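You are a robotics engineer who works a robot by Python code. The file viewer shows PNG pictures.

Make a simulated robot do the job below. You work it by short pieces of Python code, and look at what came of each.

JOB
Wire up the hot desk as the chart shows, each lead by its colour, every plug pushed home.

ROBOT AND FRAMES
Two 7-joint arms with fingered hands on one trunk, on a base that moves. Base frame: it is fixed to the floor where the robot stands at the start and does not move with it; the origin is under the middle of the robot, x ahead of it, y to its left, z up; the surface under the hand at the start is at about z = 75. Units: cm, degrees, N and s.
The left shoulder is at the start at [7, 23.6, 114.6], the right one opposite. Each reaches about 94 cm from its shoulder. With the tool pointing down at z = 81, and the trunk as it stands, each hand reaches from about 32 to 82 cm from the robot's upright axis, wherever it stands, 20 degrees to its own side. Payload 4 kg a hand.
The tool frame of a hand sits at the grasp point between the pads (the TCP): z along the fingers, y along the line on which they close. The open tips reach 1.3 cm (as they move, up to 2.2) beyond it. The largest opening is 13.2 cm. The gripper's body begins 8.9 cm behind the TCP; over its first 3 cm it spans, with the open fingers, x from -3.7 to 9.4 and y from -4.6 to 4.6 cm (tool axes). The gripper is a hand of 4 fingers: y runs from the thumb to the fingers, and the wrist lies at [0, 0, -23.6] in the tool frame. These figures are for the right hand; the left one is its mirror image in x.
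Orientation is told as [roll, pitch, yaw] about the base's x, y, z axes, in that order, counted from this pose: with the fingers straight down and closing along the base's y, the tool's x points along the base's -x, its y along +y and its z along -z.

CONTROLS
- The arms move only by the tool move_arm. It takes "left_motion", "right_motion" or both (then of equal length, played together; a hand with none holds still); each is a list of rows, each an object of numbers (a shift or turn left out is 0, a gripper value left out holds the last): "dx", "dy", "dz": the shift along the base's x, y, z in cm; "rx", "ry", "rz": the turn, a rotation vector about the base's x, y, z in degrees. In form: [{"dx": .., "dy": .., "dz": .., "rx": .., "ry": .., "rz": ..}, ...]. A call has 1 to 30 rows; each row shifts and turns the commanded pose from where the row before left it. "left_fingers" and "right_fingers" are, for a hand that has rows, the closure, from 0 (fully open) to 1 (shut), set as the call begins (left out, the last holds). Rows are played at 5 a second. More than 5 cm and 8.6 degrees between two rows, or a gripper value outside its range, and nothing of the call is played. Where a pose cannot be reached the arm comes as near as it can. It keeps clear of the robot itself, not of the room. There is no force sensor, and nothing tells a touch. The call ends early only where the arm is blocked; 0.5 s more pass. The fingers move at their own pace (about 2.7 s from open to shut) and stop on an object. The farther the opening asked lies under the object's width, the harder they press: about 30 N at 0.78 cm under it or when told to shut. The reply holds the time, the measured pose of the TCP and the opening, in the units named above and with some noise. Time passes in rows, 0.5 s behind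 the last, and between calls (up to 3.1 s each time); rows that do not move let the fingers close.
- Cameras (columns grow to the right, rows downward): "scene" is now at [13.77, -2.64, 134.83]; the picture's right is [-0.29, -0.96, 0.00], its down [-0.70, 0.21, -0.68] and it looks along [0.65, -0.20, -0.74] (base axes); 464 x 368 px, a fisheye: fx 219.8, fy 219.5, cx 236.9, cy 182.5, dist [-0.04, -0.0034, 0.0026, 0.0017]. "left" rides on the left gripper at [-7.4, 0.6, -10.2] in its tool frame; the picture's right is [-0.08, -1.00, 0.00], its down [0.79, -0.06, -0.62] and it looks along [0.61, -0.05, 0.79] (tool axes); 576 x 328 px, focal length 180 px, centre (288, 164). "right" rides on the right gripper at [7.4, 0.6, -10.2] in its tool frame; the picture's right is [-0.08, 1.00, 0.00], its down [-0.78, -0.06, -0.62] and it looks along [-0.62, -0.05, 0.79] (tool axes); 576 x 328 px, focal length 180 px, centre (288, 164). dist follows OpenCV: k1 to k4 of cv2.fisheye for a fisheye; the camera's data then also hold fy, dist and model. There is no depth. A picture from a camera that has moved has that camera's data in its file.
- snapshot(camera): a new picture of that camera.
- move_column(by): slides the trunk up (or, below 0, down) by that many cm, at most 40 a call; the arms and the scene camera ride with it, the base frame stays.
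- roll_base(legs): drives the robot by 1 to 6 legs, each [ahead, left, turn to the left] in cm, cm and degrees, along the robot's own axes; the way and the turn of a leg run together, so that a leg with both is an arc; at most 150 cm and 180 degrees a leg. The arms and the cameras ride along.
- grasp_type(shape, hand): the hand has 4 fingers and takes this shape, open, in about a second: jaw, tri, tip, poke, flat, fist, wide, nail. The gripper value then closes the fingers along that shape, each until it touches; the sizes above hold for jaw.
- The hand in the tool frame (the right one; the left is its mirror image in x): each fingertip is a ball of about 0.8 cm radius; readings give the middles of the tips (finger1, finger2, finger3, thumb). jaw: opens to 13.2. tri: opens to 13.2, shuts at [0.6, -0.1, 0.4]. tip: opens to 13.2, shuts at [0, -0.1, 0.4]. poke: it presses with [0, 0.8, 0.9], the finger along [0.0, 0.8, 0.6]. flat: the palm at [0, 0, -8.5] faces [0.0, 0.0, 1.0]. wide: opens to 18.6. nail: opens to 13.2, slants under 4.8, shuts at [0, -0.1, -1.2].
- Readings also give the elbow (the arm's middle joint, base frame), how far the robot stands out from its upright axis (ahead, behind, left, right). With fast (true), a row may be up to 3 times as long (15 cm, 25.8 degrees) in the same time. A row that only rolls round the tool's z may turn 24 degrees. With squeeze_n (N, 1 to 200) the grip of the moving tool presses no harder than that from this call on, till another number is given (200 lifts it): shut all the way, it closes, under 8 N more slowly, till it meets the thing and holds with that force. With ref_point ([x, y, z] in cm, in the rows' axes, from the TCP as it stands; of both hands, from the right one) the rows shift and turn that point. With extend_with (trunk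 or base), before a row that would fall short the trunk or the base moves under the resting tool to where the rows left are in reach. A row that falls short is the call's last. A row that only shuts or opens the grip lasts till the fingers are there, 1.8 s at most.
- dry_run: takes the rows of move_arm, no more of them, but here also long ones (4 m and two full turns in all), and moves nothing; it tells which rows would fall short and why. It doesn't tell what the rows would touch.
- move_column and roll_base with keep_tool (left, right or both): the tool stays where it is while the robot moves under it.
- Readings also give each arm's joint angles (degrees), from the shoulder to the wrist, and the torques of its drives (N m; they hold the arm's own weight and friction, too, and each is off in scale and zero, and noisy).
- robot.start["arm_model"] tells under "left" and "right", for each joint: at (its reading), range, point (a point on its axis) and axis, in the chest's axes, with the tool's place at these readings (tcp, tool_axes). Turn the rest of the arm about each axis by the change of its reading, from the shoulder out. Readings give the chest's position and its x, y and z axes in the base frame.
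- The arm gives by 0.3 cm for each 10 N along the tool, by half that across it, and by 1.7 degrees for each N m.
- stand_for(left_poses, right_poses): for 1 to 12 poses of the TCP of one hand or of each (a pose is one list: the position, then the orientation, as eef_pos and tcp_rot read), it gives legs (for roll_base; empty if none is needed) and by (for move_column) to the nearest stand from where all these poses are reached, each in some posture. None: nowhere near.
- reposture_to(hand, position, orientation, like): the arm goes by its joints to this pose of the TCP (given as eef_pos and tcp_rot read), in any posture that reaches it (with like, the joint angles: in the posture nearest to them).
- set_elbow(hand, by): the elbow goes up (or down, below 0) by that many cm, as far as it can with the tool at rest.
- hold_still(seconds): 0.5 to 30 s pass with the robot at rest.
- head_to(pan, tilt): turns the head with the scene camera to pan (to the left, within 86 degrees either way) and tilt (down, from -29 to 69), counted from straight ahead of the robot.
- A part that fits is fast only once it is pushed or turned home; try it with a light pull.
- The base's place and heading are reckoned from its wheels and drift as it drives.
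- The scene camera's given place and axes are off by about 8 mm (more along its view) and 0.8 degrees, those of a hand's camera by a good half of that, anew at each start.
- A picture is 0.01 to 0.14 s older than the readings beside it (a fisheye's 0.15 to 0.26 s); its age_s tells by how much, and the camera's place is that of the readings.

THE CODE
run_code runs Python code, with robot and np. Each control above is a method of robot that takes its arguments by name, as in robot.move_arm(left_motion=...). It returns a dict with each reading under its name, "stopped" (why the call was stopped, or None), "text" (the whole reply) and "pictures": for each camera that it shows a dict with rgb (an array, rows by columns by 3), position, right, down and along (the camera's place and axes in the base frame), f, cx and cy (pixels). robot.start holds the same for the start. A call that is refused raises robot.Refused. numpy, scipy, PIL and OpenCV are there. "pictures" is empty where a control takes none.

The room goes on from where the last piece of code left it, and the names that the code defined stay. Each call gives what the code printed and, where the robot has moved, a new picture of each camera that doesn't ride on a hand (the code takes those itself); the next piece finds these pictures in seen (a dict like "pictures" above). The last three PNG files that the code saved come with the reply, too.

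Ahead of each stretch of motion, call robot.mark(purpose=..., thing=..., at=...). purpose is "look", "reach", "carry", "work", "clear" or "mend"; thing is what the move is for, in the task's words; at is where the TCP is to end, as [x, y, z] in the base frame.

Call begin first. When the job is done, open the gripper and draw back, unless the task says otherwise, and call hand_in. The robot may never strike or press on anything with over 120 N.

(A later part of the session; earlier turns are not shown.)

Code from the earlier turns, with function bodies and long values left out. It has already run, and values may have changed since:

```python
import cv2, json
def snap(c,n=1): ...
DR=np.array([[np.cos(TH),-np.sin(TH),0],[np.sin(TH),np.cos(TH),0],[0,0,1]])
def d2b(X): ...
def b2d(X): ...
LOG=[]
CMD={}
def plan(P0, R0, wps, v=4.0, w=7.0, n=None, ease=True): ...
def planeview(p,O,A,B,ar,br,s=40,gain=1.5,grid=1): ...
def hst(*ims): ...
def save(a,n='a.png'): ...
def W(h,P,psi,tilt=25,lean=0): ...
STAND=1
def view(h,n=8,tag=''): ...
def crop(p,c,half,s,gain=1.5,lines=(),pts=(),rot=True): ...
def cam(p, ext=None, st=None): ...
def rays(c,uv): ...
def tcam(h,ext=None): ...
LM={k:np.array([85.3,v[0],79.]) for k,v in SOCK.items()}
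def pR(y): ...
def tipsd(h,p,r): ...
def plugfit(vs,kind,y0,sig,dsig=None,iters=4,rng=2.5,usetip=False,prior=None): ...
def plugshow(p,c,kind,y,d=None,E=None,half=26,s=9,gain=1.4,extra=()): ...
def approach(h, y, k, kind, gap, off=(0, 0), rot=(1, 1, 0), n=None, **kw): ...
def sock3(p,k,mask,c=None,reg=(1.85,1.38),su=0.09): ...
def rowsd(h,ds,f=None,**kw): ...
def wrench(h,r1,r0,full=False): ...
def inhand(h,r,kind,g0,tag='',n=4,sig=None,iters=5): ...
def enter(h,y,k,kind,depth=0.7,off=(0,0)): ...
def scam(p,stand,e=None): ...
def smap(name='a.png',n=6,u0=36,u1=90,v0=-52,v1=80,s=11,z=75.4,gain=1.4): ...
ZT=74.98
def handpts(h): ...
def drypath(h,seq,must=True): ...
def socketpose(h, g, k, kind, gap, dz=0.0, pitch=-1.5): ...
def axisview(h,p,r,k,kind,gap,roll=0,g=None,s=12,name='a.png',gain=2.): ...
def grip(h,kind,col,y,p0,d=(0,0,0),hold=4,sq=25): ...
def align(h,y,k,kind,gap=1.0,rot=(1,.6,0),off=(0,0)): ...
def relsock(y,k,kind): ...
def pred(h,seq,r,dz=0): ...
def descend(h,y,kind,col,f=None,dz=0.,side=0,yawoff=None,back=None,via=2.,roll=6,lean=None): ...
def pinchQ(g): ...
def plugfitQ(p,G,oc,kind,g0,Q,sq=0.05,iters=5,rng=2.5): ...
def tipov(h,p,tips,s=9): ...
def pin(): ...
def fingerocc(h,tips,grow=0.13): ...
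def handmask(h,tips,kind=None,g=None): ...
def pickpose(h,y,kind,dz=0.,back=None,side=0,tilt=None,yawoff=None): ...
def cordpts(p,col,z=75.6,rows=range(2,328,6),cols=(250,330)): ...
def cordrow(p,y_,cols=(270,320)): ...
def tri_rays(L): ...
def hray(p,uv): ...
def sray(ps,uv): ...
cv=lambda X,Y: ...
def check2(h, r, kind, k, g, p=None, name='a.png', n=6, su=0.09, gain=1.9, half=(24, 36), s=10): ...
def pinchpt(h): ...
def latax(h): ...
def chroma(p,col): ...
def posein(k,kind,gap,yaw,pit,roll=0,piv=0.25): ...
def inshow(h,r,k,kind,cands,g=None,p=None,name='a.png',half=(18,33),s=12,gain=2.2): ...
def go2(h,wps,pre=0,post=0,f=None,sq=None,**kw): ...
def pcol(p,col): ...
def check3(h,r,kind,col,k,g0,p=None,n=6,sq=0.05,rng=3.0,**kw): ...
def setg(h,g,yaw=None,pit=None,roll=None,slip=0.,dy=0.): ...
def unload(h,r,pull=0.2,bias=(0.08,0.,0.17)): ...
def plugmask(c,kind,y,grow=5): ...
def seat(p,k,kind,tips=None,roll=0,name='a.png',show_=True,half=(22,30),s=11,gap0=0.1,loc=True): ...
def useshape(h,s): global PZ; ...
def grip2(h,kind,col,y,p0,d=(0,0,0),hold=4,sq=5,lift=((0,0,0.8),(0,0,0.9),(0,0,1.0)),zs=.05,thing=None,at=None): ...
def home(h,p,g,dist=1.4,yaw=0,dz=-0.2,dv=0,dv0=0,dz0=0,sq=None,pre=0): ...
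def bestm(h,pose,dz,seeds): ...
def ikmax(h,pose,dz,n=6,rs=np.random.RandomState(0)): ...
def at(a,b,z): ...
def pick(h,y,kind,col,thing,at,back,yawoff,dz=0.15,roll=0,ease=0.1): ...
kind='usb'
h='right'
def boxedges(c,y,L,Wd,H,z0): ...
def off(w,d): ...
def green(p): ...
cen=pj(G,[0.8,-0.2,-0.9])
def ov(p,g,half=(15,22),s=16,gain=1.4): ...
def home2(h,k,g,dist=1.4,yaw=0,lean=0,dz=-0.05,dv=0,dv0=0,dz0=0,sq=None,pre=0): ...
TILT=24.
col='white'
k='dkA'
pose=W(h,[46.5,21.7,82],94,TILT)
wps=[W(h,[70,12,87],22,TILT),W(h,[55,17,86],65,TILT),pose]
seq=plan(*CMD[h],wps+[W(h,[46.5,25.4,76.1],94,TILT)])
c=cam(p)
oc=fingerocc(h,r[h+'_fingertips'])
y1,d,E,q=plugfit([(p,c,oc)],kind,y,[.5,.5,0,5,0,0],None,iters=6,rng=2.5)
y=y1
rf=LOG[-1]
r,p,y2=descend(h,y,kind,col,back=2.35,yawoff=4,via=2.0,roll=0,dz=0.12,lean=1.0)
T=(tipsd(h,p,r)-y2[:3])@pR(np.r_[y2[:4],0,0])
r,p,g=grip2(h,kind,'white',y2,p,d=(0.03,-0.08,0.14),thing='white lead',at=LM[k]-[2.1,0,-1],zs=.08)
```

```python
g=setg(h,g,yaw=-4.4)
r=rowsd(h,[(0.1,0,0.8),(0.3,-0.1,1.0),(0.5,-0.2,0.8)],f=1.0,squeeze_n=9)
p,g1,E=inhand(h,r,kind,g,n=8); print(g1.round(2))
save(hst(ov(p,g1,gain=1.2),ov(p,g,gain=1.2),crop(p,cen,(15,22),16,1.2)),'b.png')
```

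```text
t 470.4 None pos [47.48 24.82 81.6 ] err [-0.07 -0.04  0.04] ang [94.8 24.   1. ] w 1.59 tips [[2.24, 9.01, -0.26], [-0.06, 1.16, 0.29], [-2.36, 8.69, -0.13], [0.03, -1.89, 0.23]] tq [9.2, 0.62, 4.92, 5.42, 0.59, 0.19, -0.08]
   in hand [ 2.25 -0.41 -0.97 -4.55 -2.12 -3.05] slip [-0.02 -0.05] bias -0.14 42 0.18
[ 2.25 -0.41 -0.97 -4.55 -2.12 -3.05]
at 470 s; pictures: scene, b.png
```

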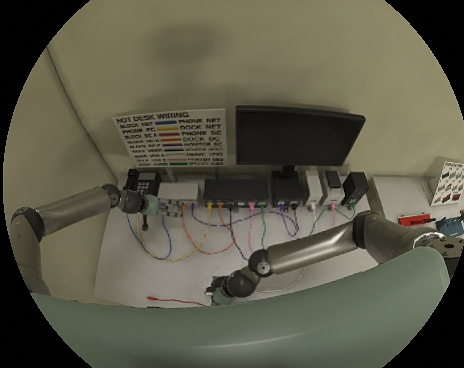

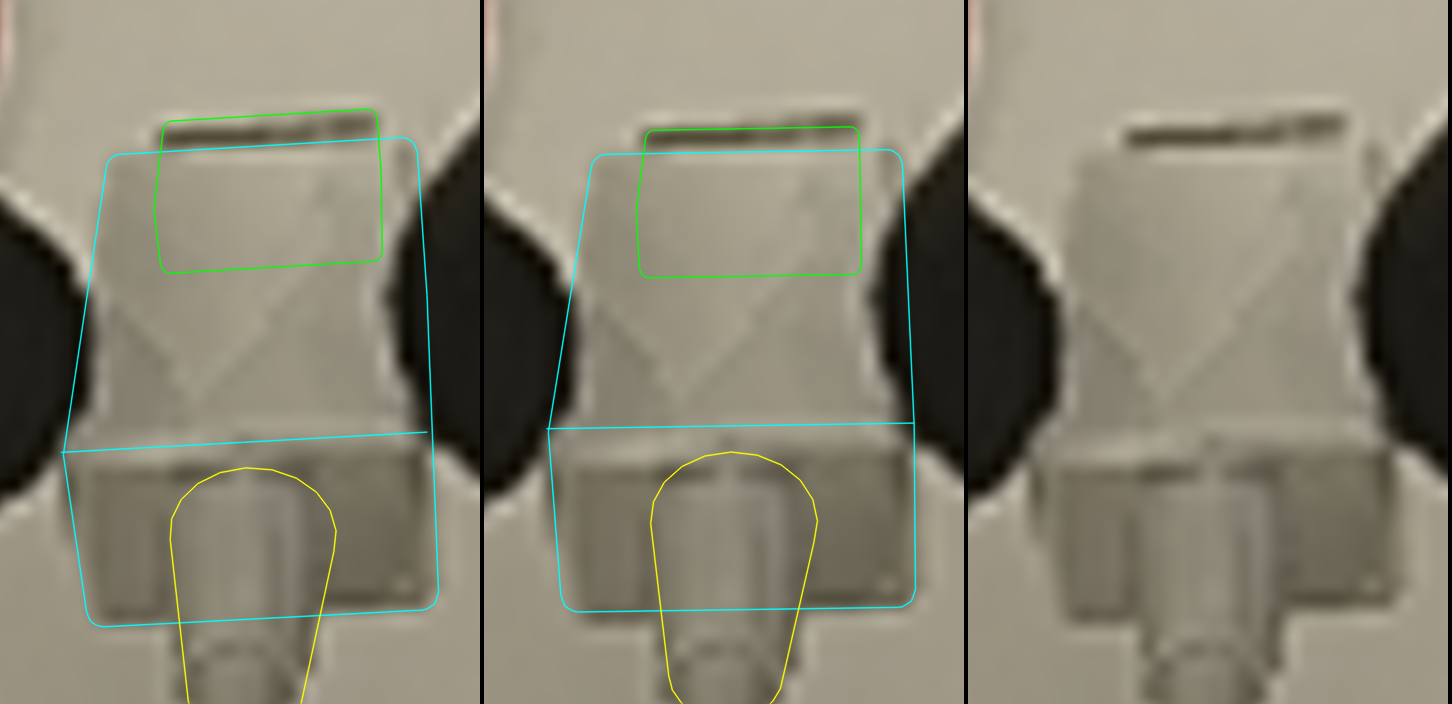

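```python
g=setg(h,g1,yaw=-4.8,pit=-1.2,roll=-3.0)
P,psi,t=socketpose(h,g,k,kind,4.0,dz=.6,pitch=g[4]); print(P.round(2),psi,t)
wps=[W(h,[56,22,86],62,TILT,1.5),W(h,[68,17,86],22,TILT,2.5),W(h,P+[-1.5,0.2,2.0],psi,t,3),W(h,P,psi,t,3)]
seq=plan(*CMD[h],wps); drypath(h,seq)
r=go2(h,wps,post=1,v=3.0); rf=r
p=view(h,10); p,g,y=check2(h,r,kind,k,g,p=p,gain=1.4)
save(hst(ov(p,g,gain=1.2),cv2.resize(crop(p,(287.5,163.5),(288,164),1.8,1.4),None,fx=1,fy=1)),'b.png'); ps=smap('c.png')
```

```text
[78.2  15.27 80.82] 4.8 22.8
every row is in reach
t 474.3 None rows 17 pos [78.02 15.04 80.87] err [-0.18 -0.23  0.05] ang [ 4.6 22.8  2.9] w 1.47 q [25.0, 26.0, -64.0, 89.0, -30.0, -62.0, 8.0] tips [[2.24, 8.87, -0.26], [-0.03, 1.18, 0.36], [-2.27, 8.57, -0.11], [0.02, -1.9, 0.47]]
   sock3 dkA cam shift [-0.03  0.14  0.01] [103. -81. -88.] res 8.3 hole px 61
   gap 4.94 tip [-4.09 -0.02  0.68] rear(v,z) [-0.01  0.7 ] ypr [-0.1  0.2 -0.3]
at 474 s; pictures: scene, a.png, b.png, c.png
```

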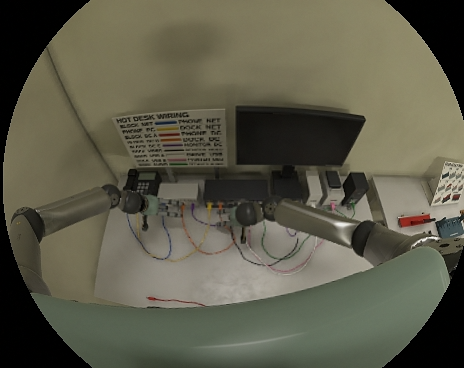

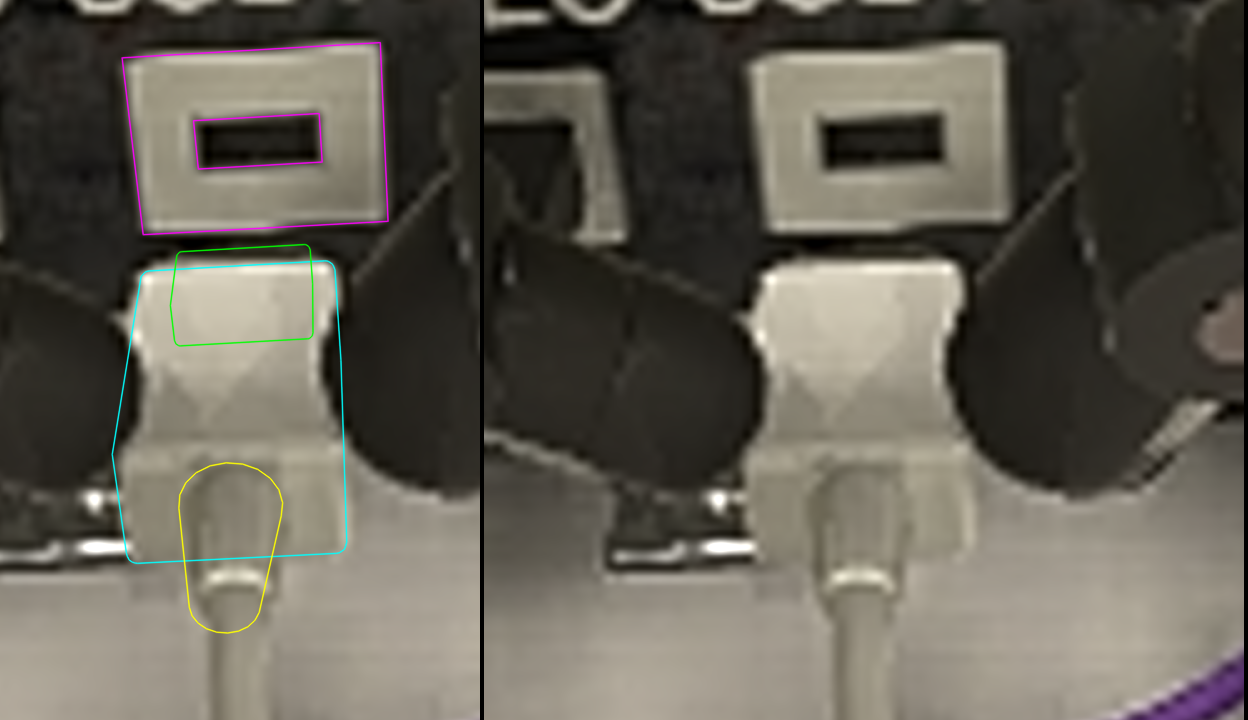

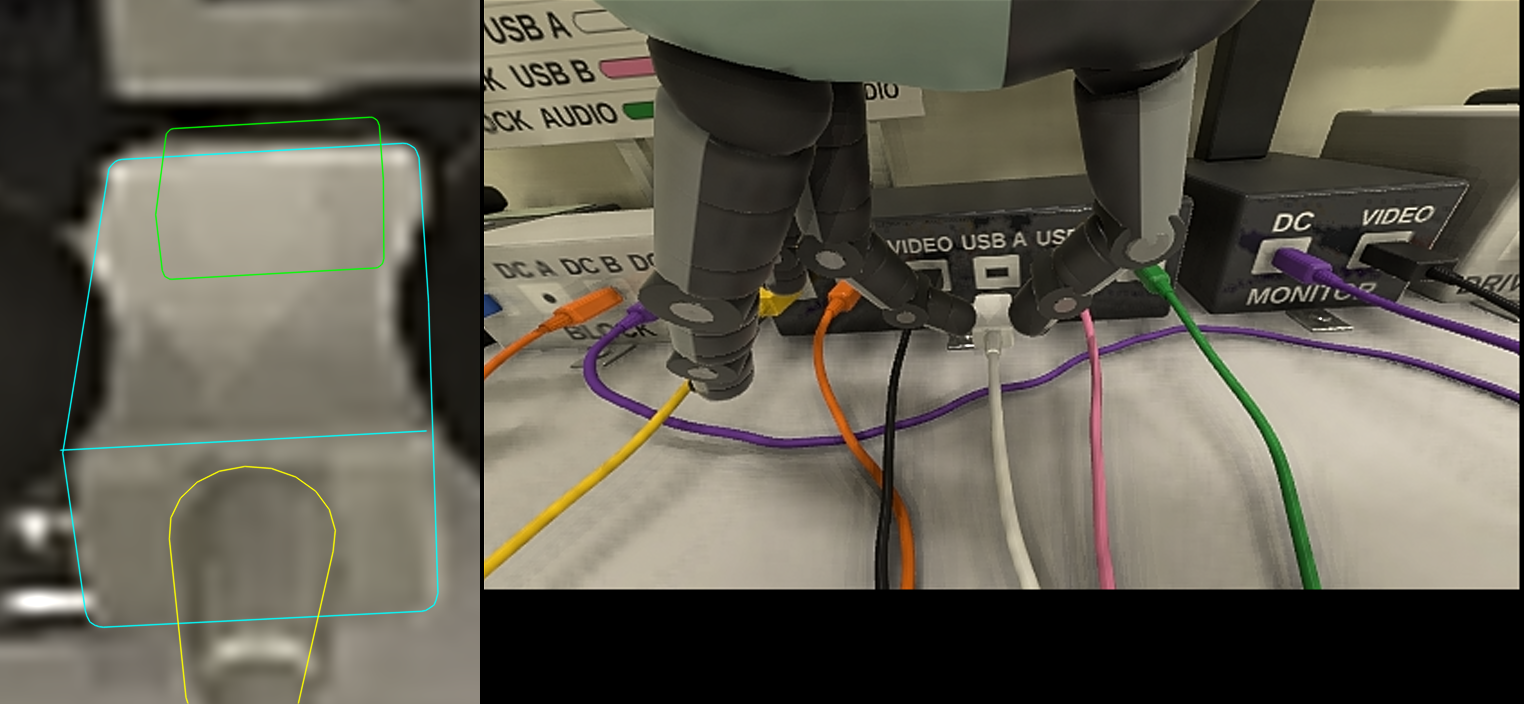

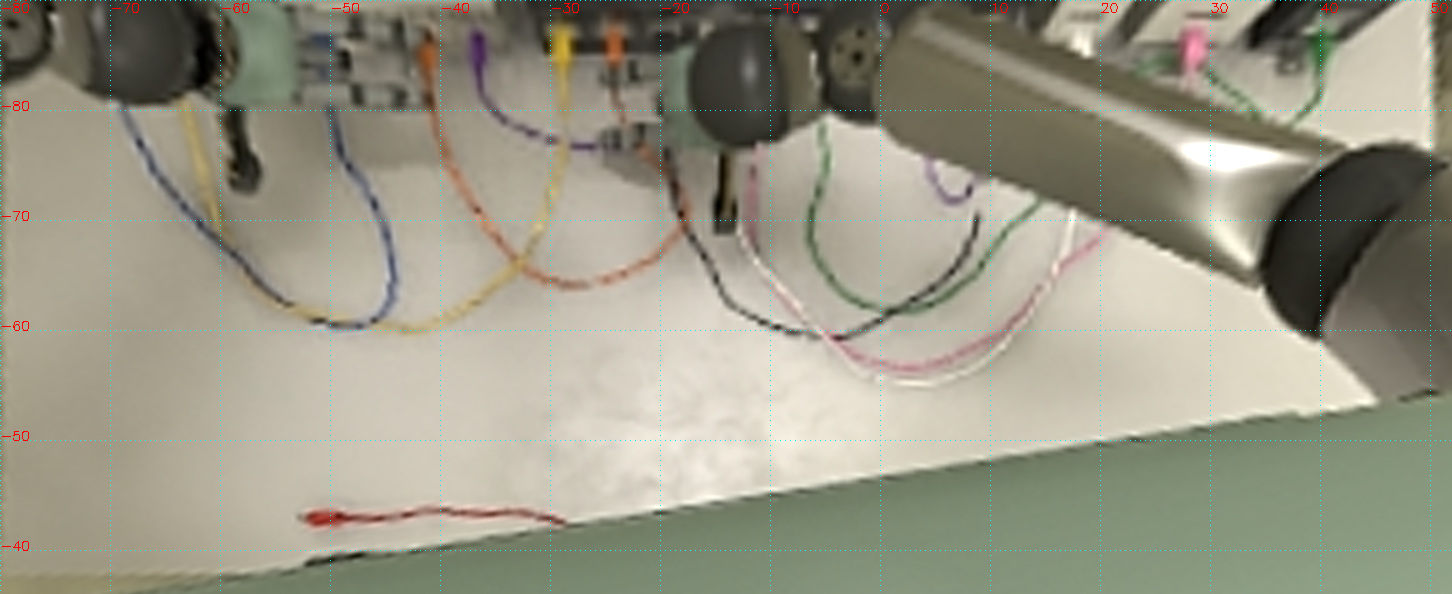

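```python
tc=tcam(h)
def tool_at(disp,xpl):
    uv=np.array([575-disp[0],327-disp[1]],float); d=rays(tc,uv); t=(xpl-tc[0][0])/d[0]; return tc[0]+t*d
g=setg(h,g,yaw=-4.5,roll=-2.2); p,g,y=check2(h,r,kind,k,g,p=p,gain=1.4)
b=approach(h,y,k,kind,-0.85,rot=(1,.5,.5))
for nm,disp,xp in [('f2 knuckle',((905-484)/1.8,318/1.8),0.85),('thumb knuckle',((1065-484)/1.8,305/1.8),1.0)]:
    X=tool_at(disp,xp); X[0]=0; print(nm,X.round(2),(b2d(b[0]+b[1]@X)-LM[k]).round(2))
print([(b2d(b[0]+b[1]@np.array(t))-LM[k]).round(2).tolist() for t in r[h+'_fingertips']])
```

```text
sock3 dkA cam shift [-0.03  0.14  0.01] [103. -81. -88.] res 8.3 hole px 61
   gap 4.94 tip [-4.09  0.01  0.68] rear(v,z) [-0.01  0.7 ] ypr [0.2 0.2 0.5]
f2 knuckle [ 0.    2.92 -0.98] [-2.77  3.08  2.  ]
thumb knuckle [ 0.   -2.76 -1.47] [-2.51 -2.62  2.18]
[[-5.03, 8.93, 0.75], [-2.09, 1.45, 0.7], [-0.8, 8.9, 2.35], [-1.85, -1.61, 0.43]]
at 474 s; pictures: a.png
```

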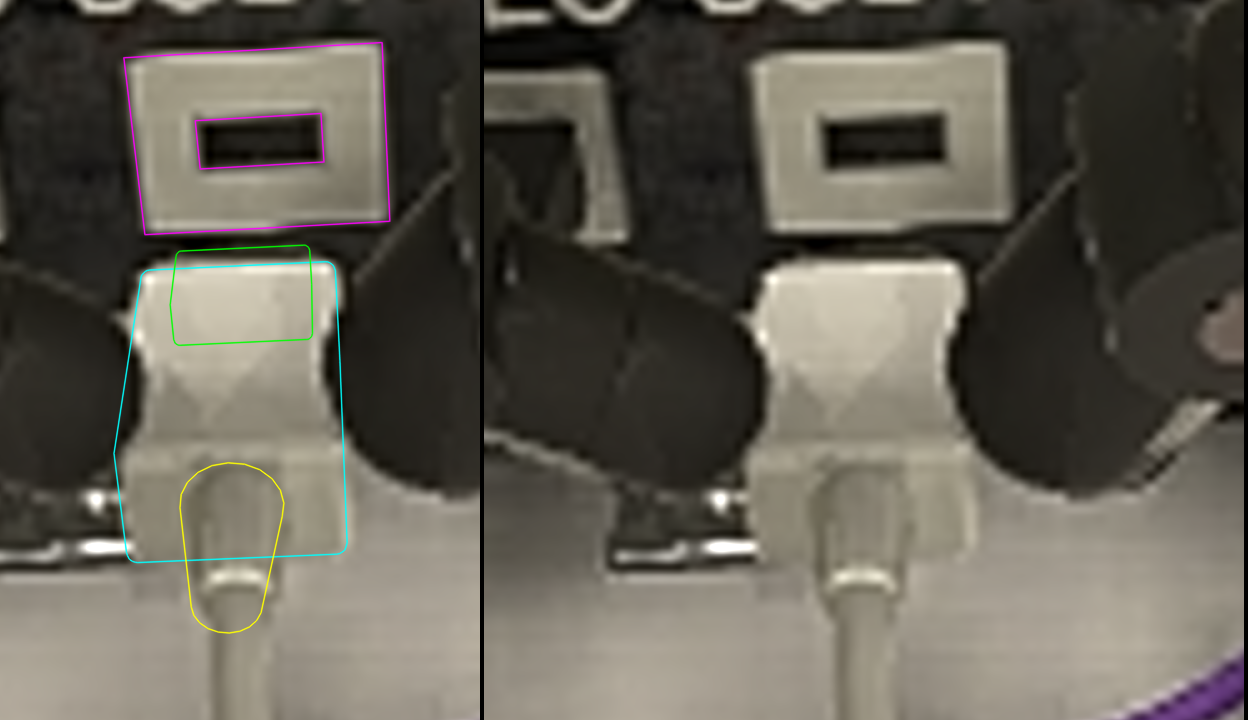

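```python
robot.mark(purpose='work',thing='white plug into DOCK USB A',at=list(d2b(LM[k]-[2.1,0,-0.9])))
b=approach(h,y,k,kind,0.6,rot=(1,.5,.8)); r=go2(h,[b],n=4,post=1); F=wrench(h,r,rf); rf=r
p,g,y=check2(h,r,kind,k,g,n=10,gain=1.5); save(hst(ov(p,g,gain=1.4),crop(p,(287.5,163.5),(110,60),4,1.9)),'b.png')
```

```text
t 475.6 None rows 5 pos [81.67 15.23 80.03] err [-0.02 -0.06 -0.1 ] ang [ 4.6 22.8  2.9] w 1.47 q [28.0, 24.0, -63.0, 82.0, -30.0, -58.0, 6.0] tips [[2.25, 8.66, -0.01], [-0.03, 1.18, 0.36], [-2.31, 8.56, 0.01], [0.02, -1.9, 0.47]]
   push force (desk) [ 0.5 -0.2  0.3] res [ 0.55 -0.37 -0.42 -0.15 -0.04 -0.03  0.01]
   sock3 dkA cam shift [-0.06  0.15  0.09] [ 68. -50. -65.] res 7.6 hole px 47
   gap 1.35 tip [-0.5   0.09 -0.22] rear(v,z) [ 0.08 -0.2 ] ypr [0.1 0.2 0.5]
at 476 s; pictures: scene, a.png, b.png
```

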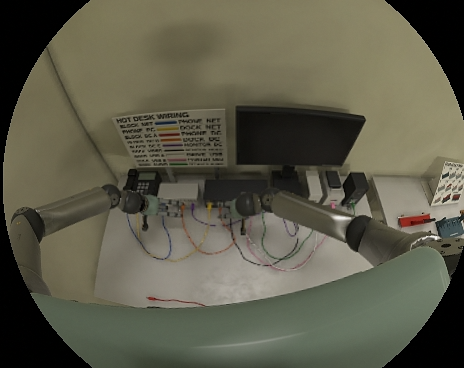

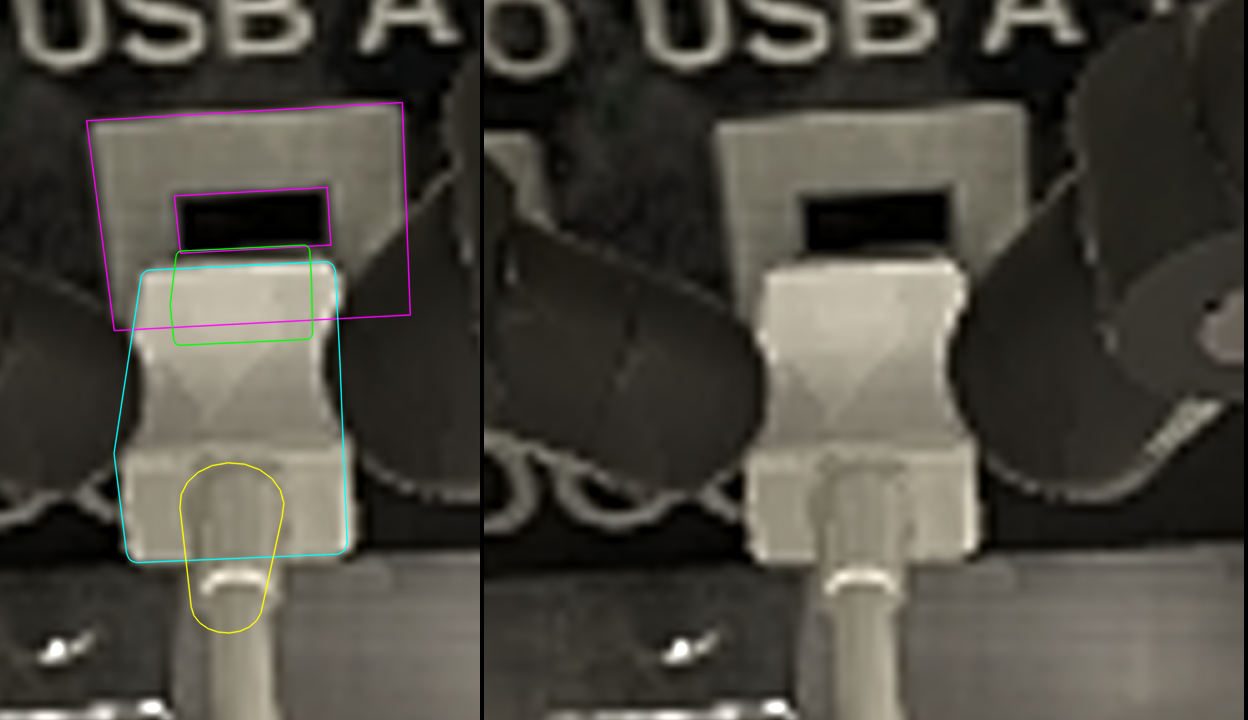

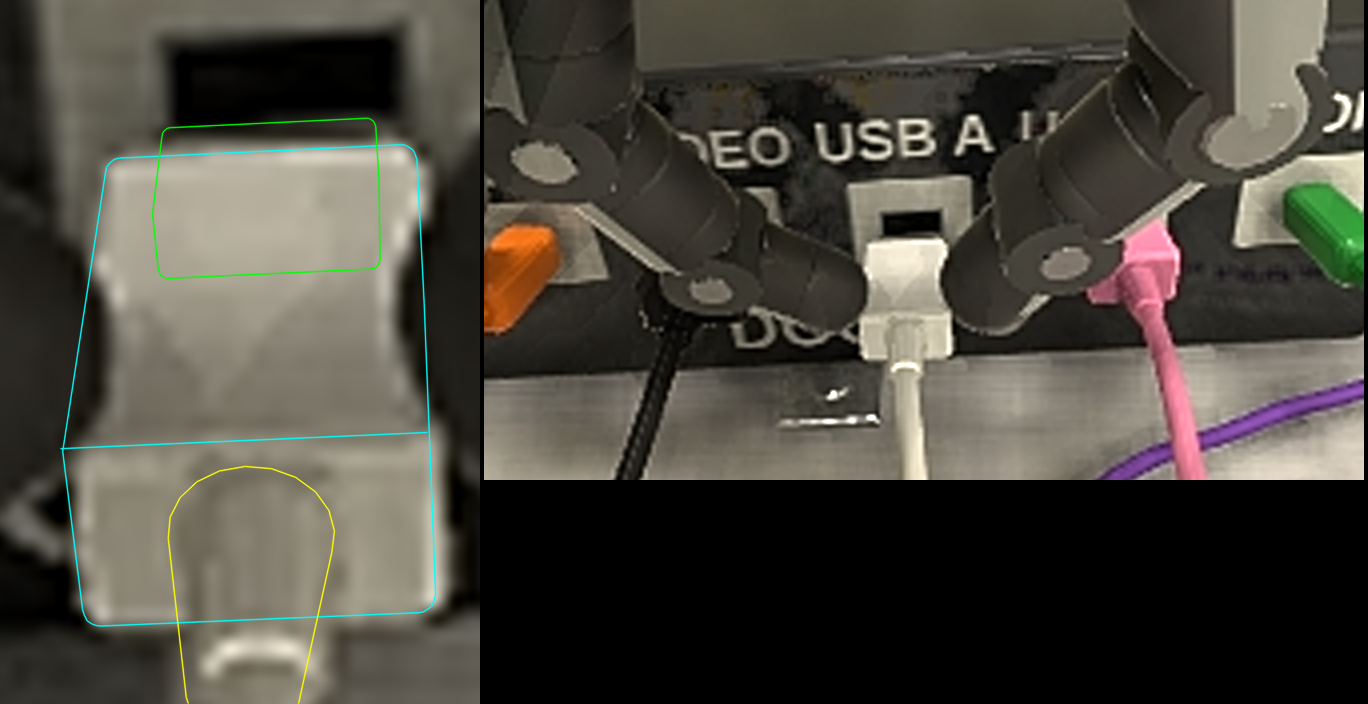

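```python
r=enter(h,y,k,kind,depth=.42,off=(0.02,.08)); F=wrench(h,r,rf)
p=view(h,12); p,g,y=check2(h,r,kind,k,g,p=p,gain=1.6); save(hst(ov(p,g,gain=1.5),crop(p,cen,(24,34),12,1.7)),'b.png')
```

```text
t 477.2 None pos [82.35 15.16 80.43] err [-0.25 -0.05  0.01] ang [ 4.7 22.7  2.9] w 1.49 tips [[2.31, 8.12, 0.18], [-0.03, 1.18, 0.36], [-2.27, 8.15, 0.26], [0.04, -1.77, 0.42]] tq [16.94, 1.57, 7.31, 4.81, 1.46, -0.01, -0.13]
   push force (desk) [ 4.2  1.4 -1.1] res [ 1.13 -0.94  0.39 -0.48 -0.17 -0.02 -0.04]
   sock3 dkA cam shift [-0.02  0.08  0.05] [ 45. -28.   0.] res 8.3 hole px 0
   gap 0.71 tip [0.14 0.05 0.1 ] rear(v,z) [0.05 0.11] ypr [0.1 0.2 0.4]
at 477 s; pictures: scene, a.png, b.png
```

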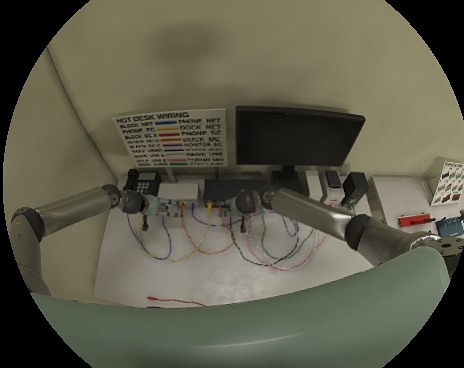

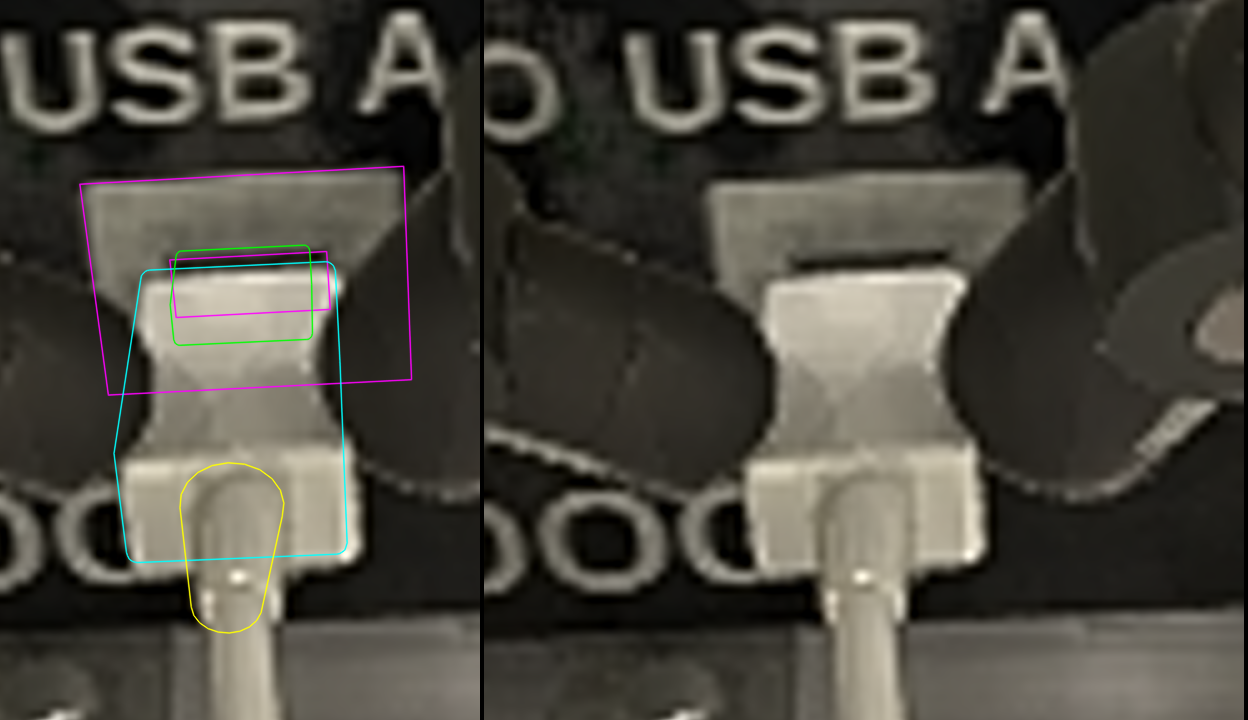

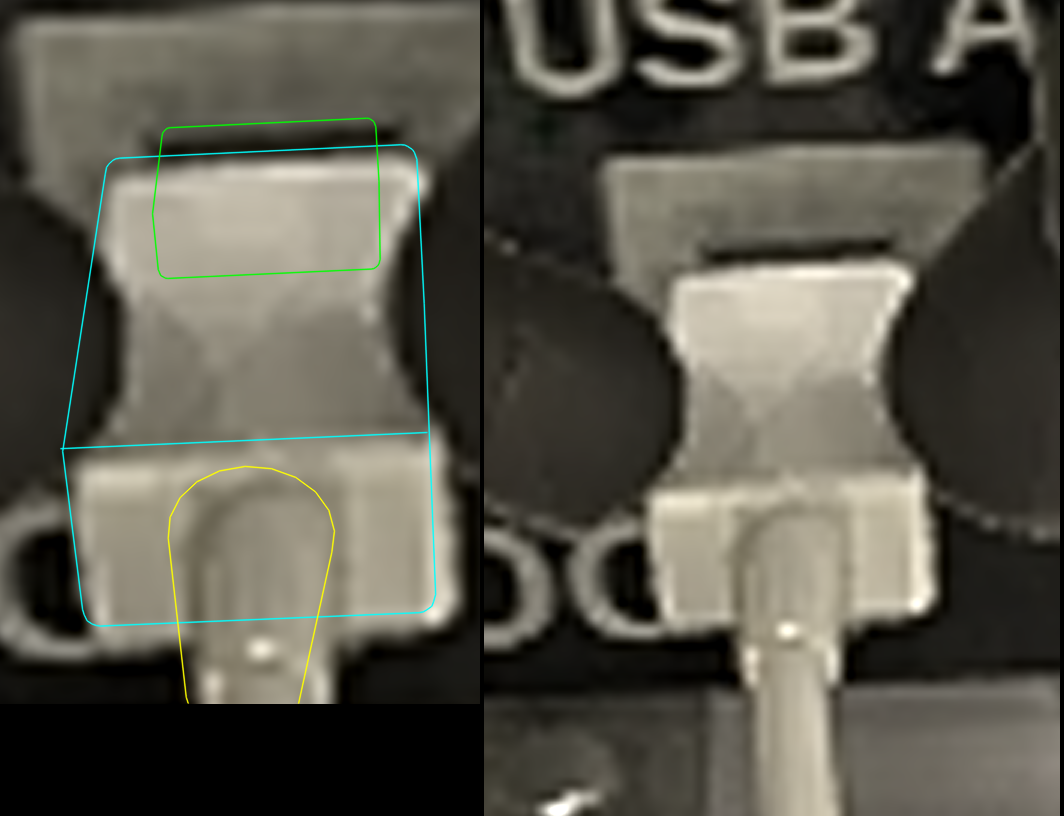

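```python
r,g3=home2(h,k,g,dist=1.5,yaw=3.5,lean=0,dz0=0.0,dz=-0.05,dv=-0.05,sq=18,pre=0); F=wrench(h,r,rf)
p,c=inshow(h,r,k,kind,[(.5,0,0,0),(.1,0,0,0)],g3,gain=1.6); save(crop(p,(287.5,163.5),(140,70),4,1.9),'b.png')
```

```text
t 479.0 None pos [83.79 15.19 80.31] err [-0.31  0.04 -0.06] ang [ 9.  22.7  2.5] w 0.6 tips [[2.3, 7.89, 0.41], [-0.01, 0.19, 0.14], [-2.25, 7.92, 0.36], [-0.02, -0.97, 0.18]]
   push force (desk) [10.3  1.2 -3.4] res [ 0.39 -1.02  0.26 -0.3  -0.06 -0.07  0.48]
   sock3 dkA cam shift [0.   1.12 0.05] [ 6. 14. -0.] res 15.0 hole px 0
   tips rel. socket [[-4.69, 8.74, 0.23], [-1.48, 1.41, 1.03], [-0.56, 9.34, 2.03], [-1.28, 0.27, 0.95]]
at 479 s; pictures: scene, a.png, b.png
```

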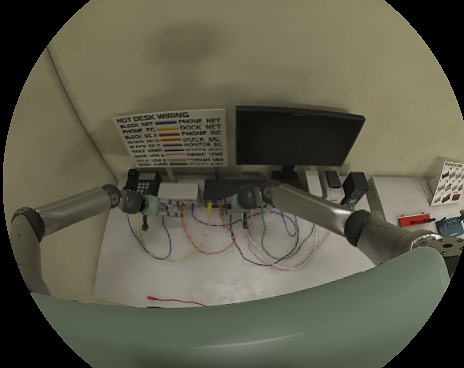

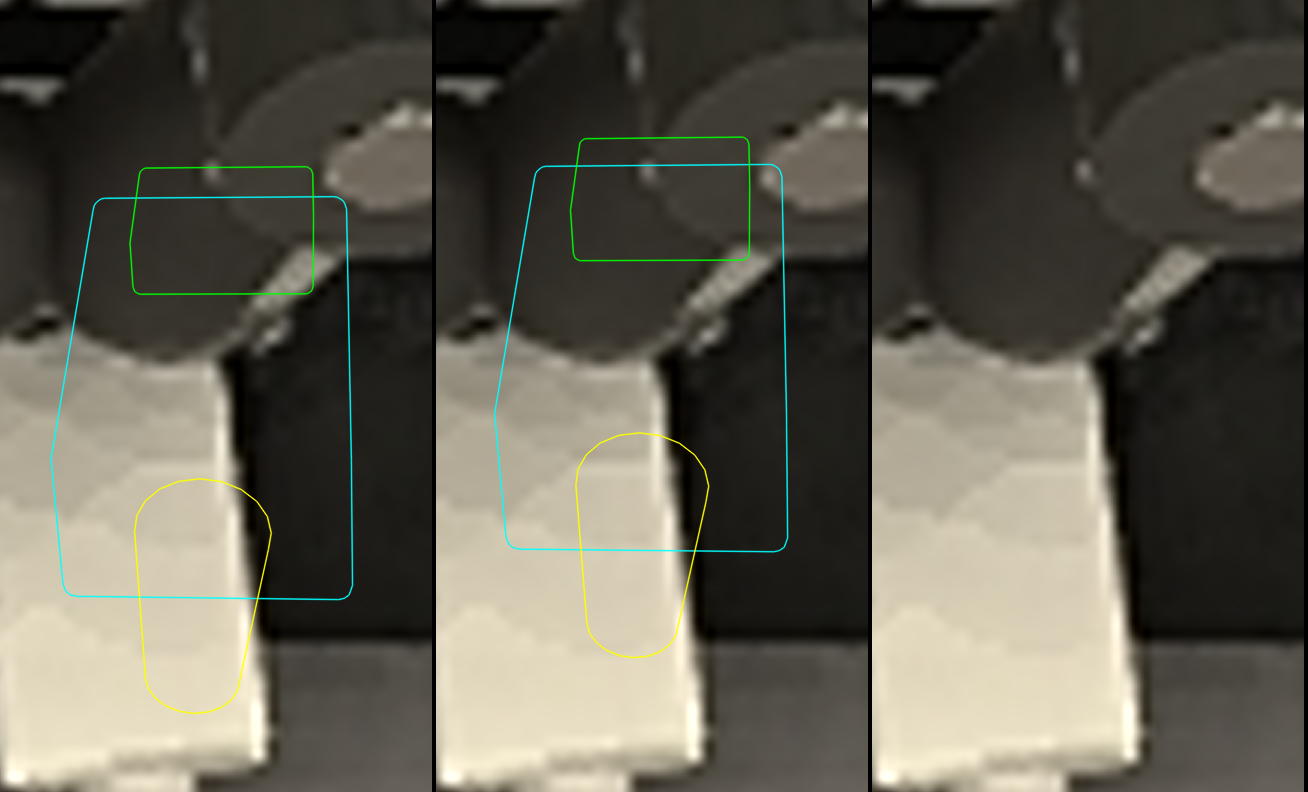

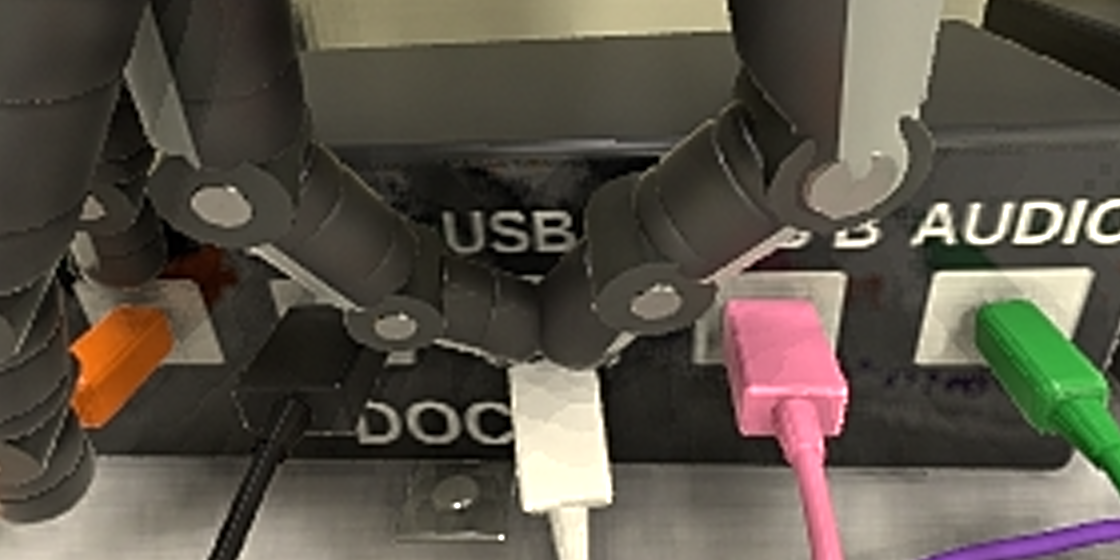

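```python
P0,R0=CMD[h]
robot.mark(purpose='mend',thing='white lead',at=list(P0+DR@np.array([-5,0,1.5])))
r=go2(h,[(P0+DR@np.array([-1.5,0,0.8]),R0),(P0+DR@np.array([-5,0,1.5]),R0)],post=2,f=0.78,v=2.0)
p=view(h,12); save(crop(p,(287.5,150),(100,70),6,1.7),'a.png'); ps=smap('b.png')
```

```text
t 480.6 None rows 7 pos [78.96 15.17 81.75] err [-0.13  0.01 -0.12] ang [ 7.9 22.7  2.6] w 2.87 q [27.0, 26.0, -64.0, 89.0, -34.0, -61.0, 8.0] tips [[2.23, 10.27, -1.19], [0.01, 2.16, 0.56], [-2.37, 10.24, -1.23], [-0.03, -2.36, 0.23]]
at 481 s; pictures: scene, a.png, b.png
```

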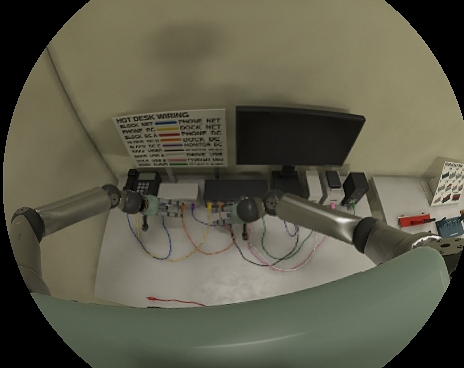

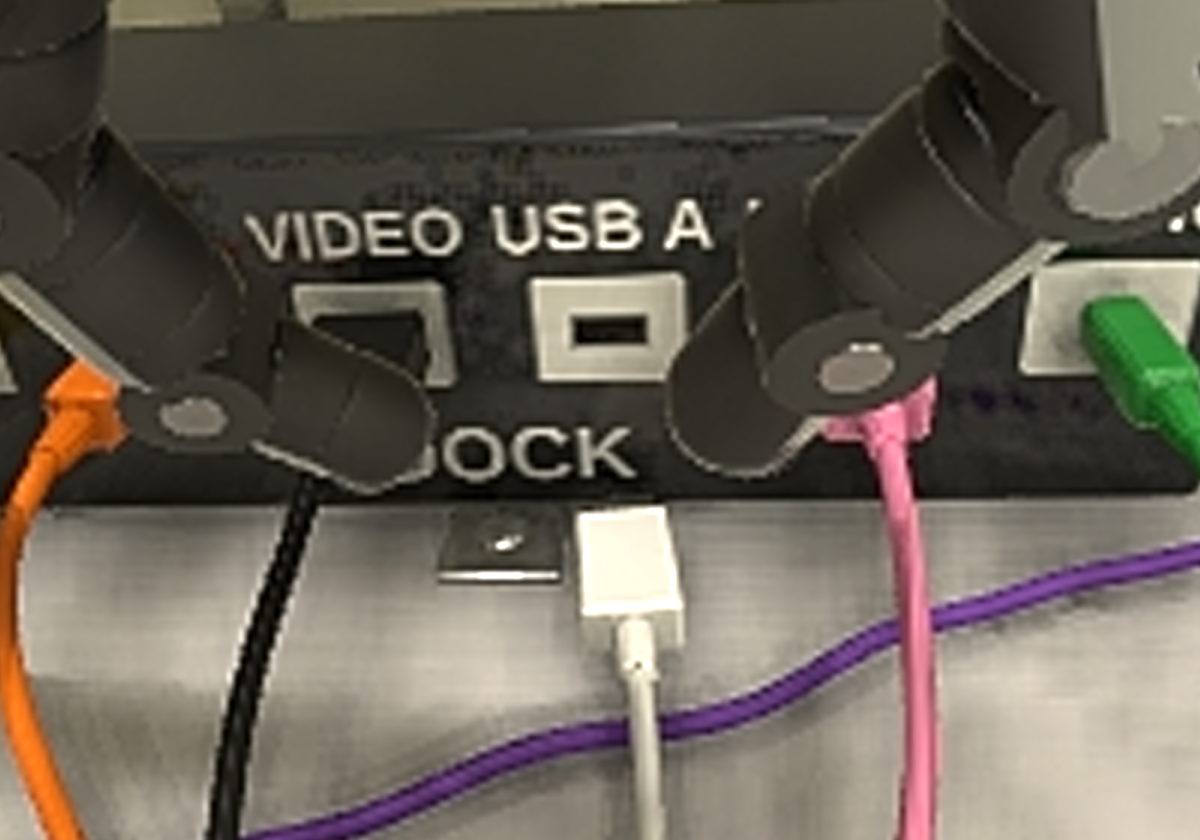

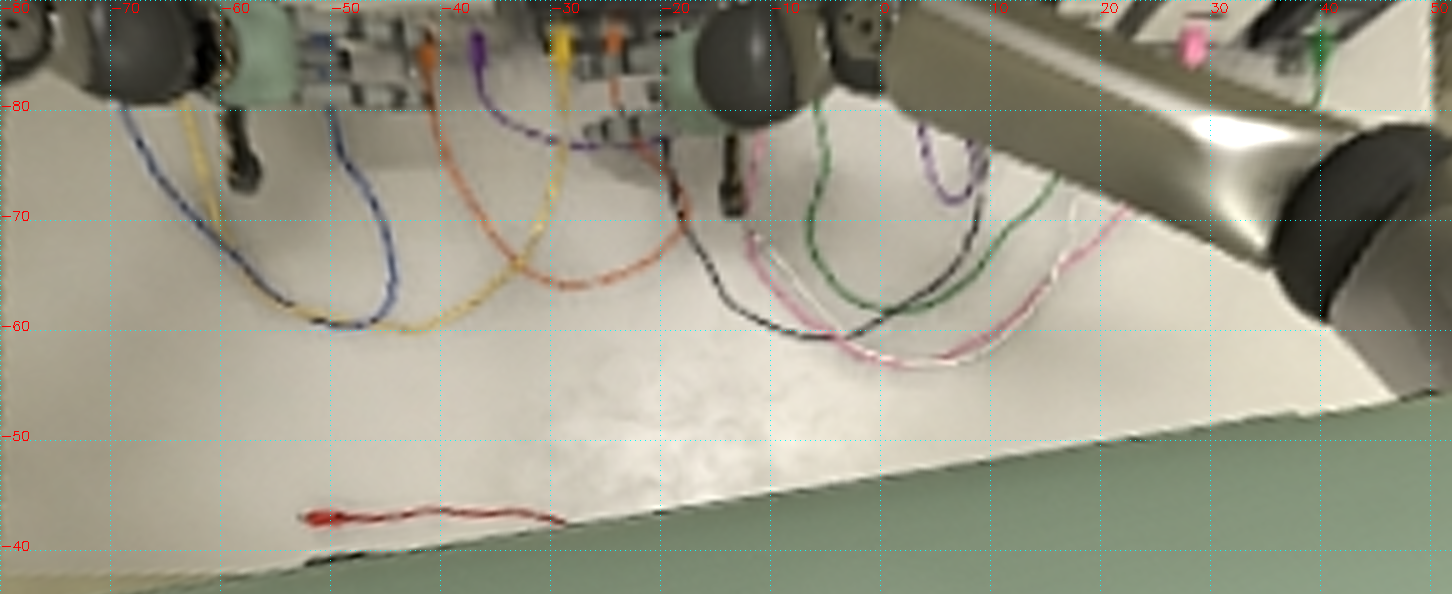

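```python
c=sock3(p,k,handmask(h,r[h+'_fingertips'])); oc=fingerocc(h,r[h+'_fingertips'])
yf,d,E,q_=plugfit([(p,c,oc)],kind,np.array([84.0,14.7,ZT+.53,0,0,0.]),[1,1,0,8,0,0],None,iters=7,rng=4); print(yf.round(2),q_)
save(hst(plugshow(p,c,kind,yf,None,E[0],half=30,s=8,gain=1.2),cv2.resize(crop(p,(287.5,163.5),(288,164),2,1.4),None,fx=1,fy=1)),'a.png')
ps=snap('scene',16); q=scam(ps,STAND); save(planeview(q,[0,0,75.3],[0,-1,0],[-1,0,0],(-30,25),(-86,-48),24,1.3,5),'b.png')
```

```text
sock3 dkA cam shift [-0.13  0.14  0.01] [107. -85. -95.] res 8.9 hole px 60
[84.08 14.95 75.51  7.16  0.    0.  ] (64, 0.161)
at 481 s; pictures: a.png, b.png
```

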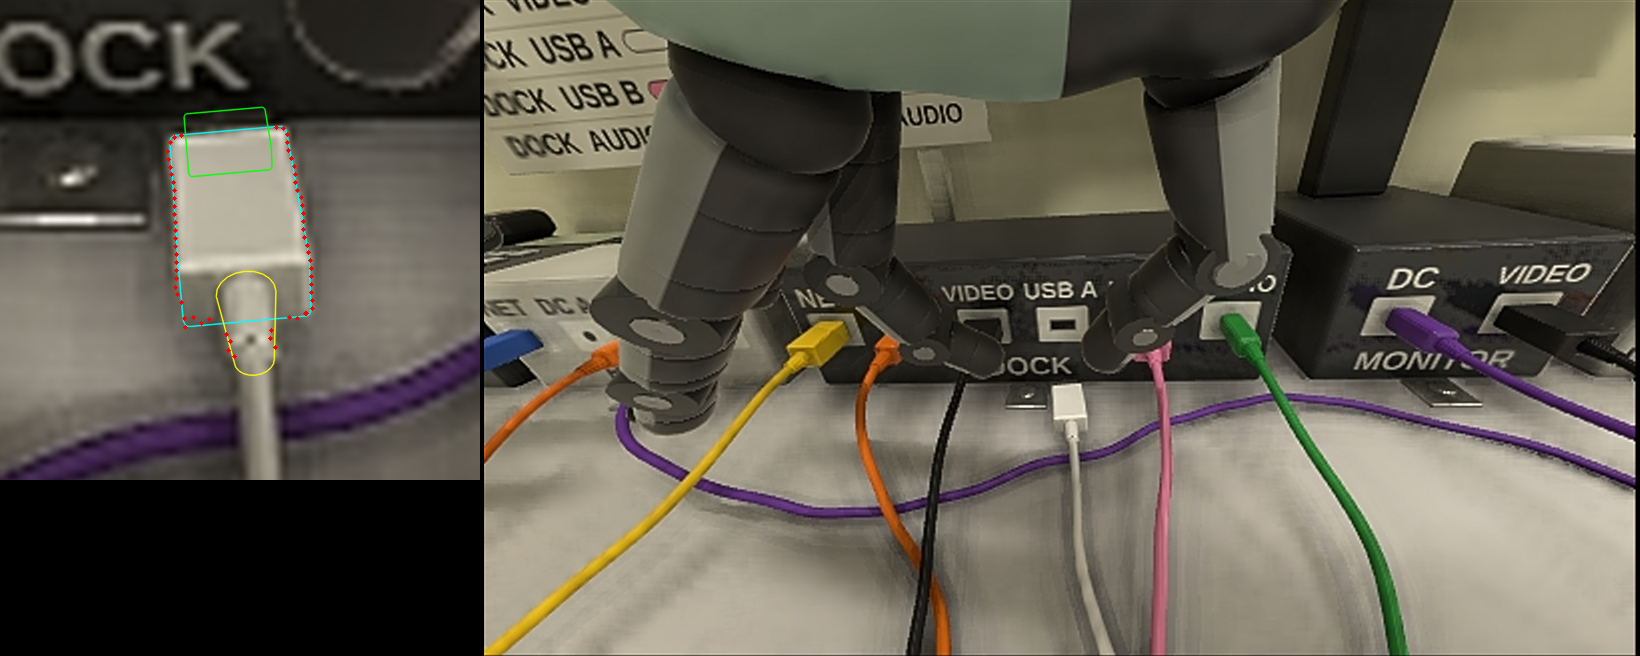

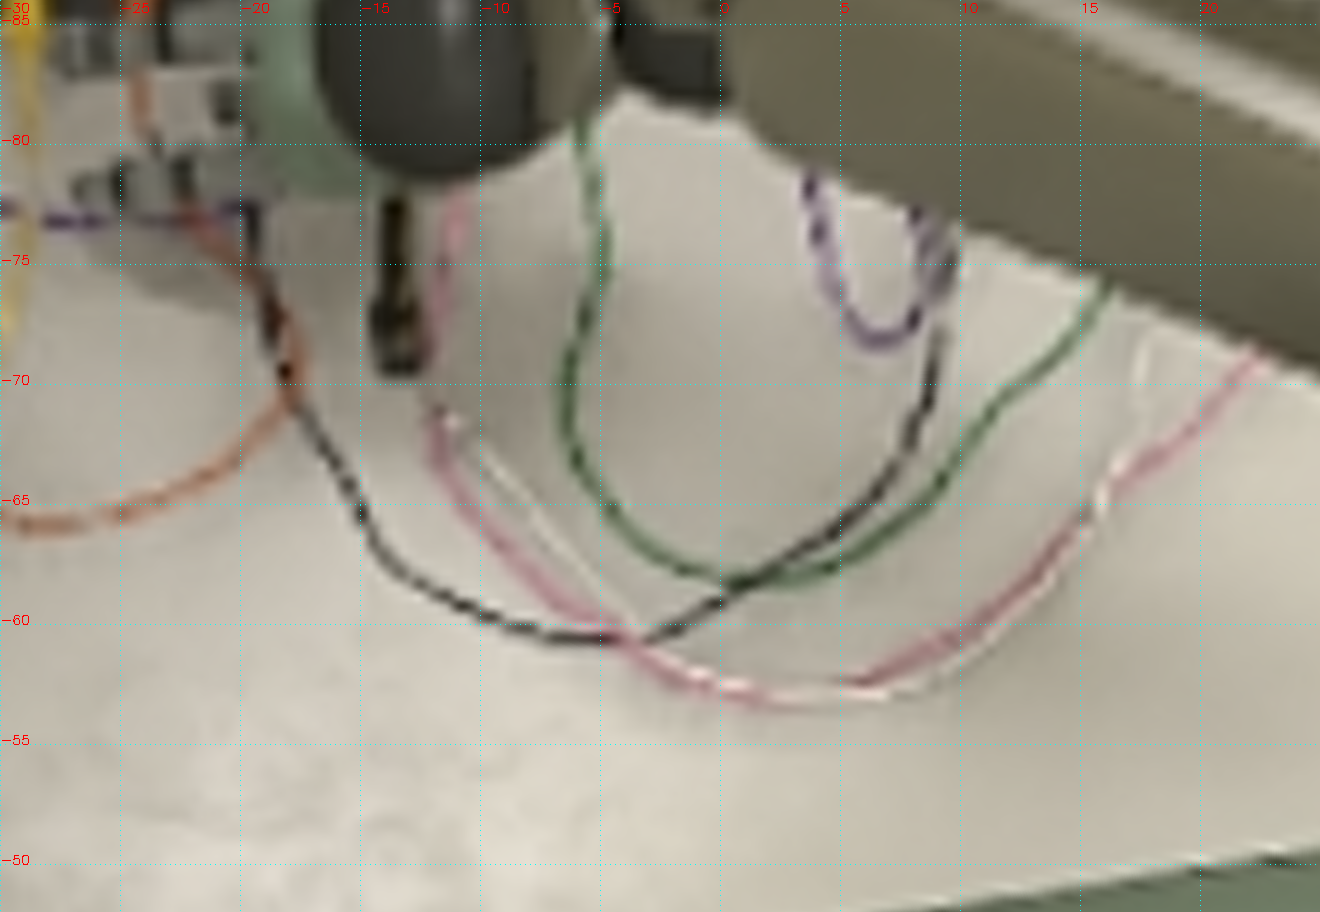

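```python
pa=p; ca=c
robot.mark(purpose='mend',thing='white lead',at=list(d2b([70.5,12.5,76.6])))
r=go2(h,[W(h,[72,13,83],14,TILT,1),W(h,[66.5,10.5,81.5],22,TILT,1)],post=2,v=3.0)
p=view(h,12); c=cam(p); save(cv2.resize(crop(p,(287.5,163.5),(288,164),2.4,1.4),None,fx=1,fy=1),'a.png')
ps2=snap('scene',16); q2=scam(ps2,STAND); save(planeview(q2,[0,0,75.3],[0,-1,0],[-1,0,0],(-30,25),(-86,-48),24,1.3,5),'b.png')
```

```text
t 483.3 None rows 9 pos [66.32 10.59 81.6 ] err [-0.18  0.09  0.1 ] ang [22.1 23.9  1.1] w 2.87 q [26.0, 42.0, -85.0, 110.0, -13.0, -60.0, -4.0] tips [[2.35, 10.25, -1.2], [0.01, 2.16, 0.56], [-2.37, 10.24, -1.23], [-0.03, -2.36, 0.23]]
at 483 s; pictures: scene, a.png, b.png
```

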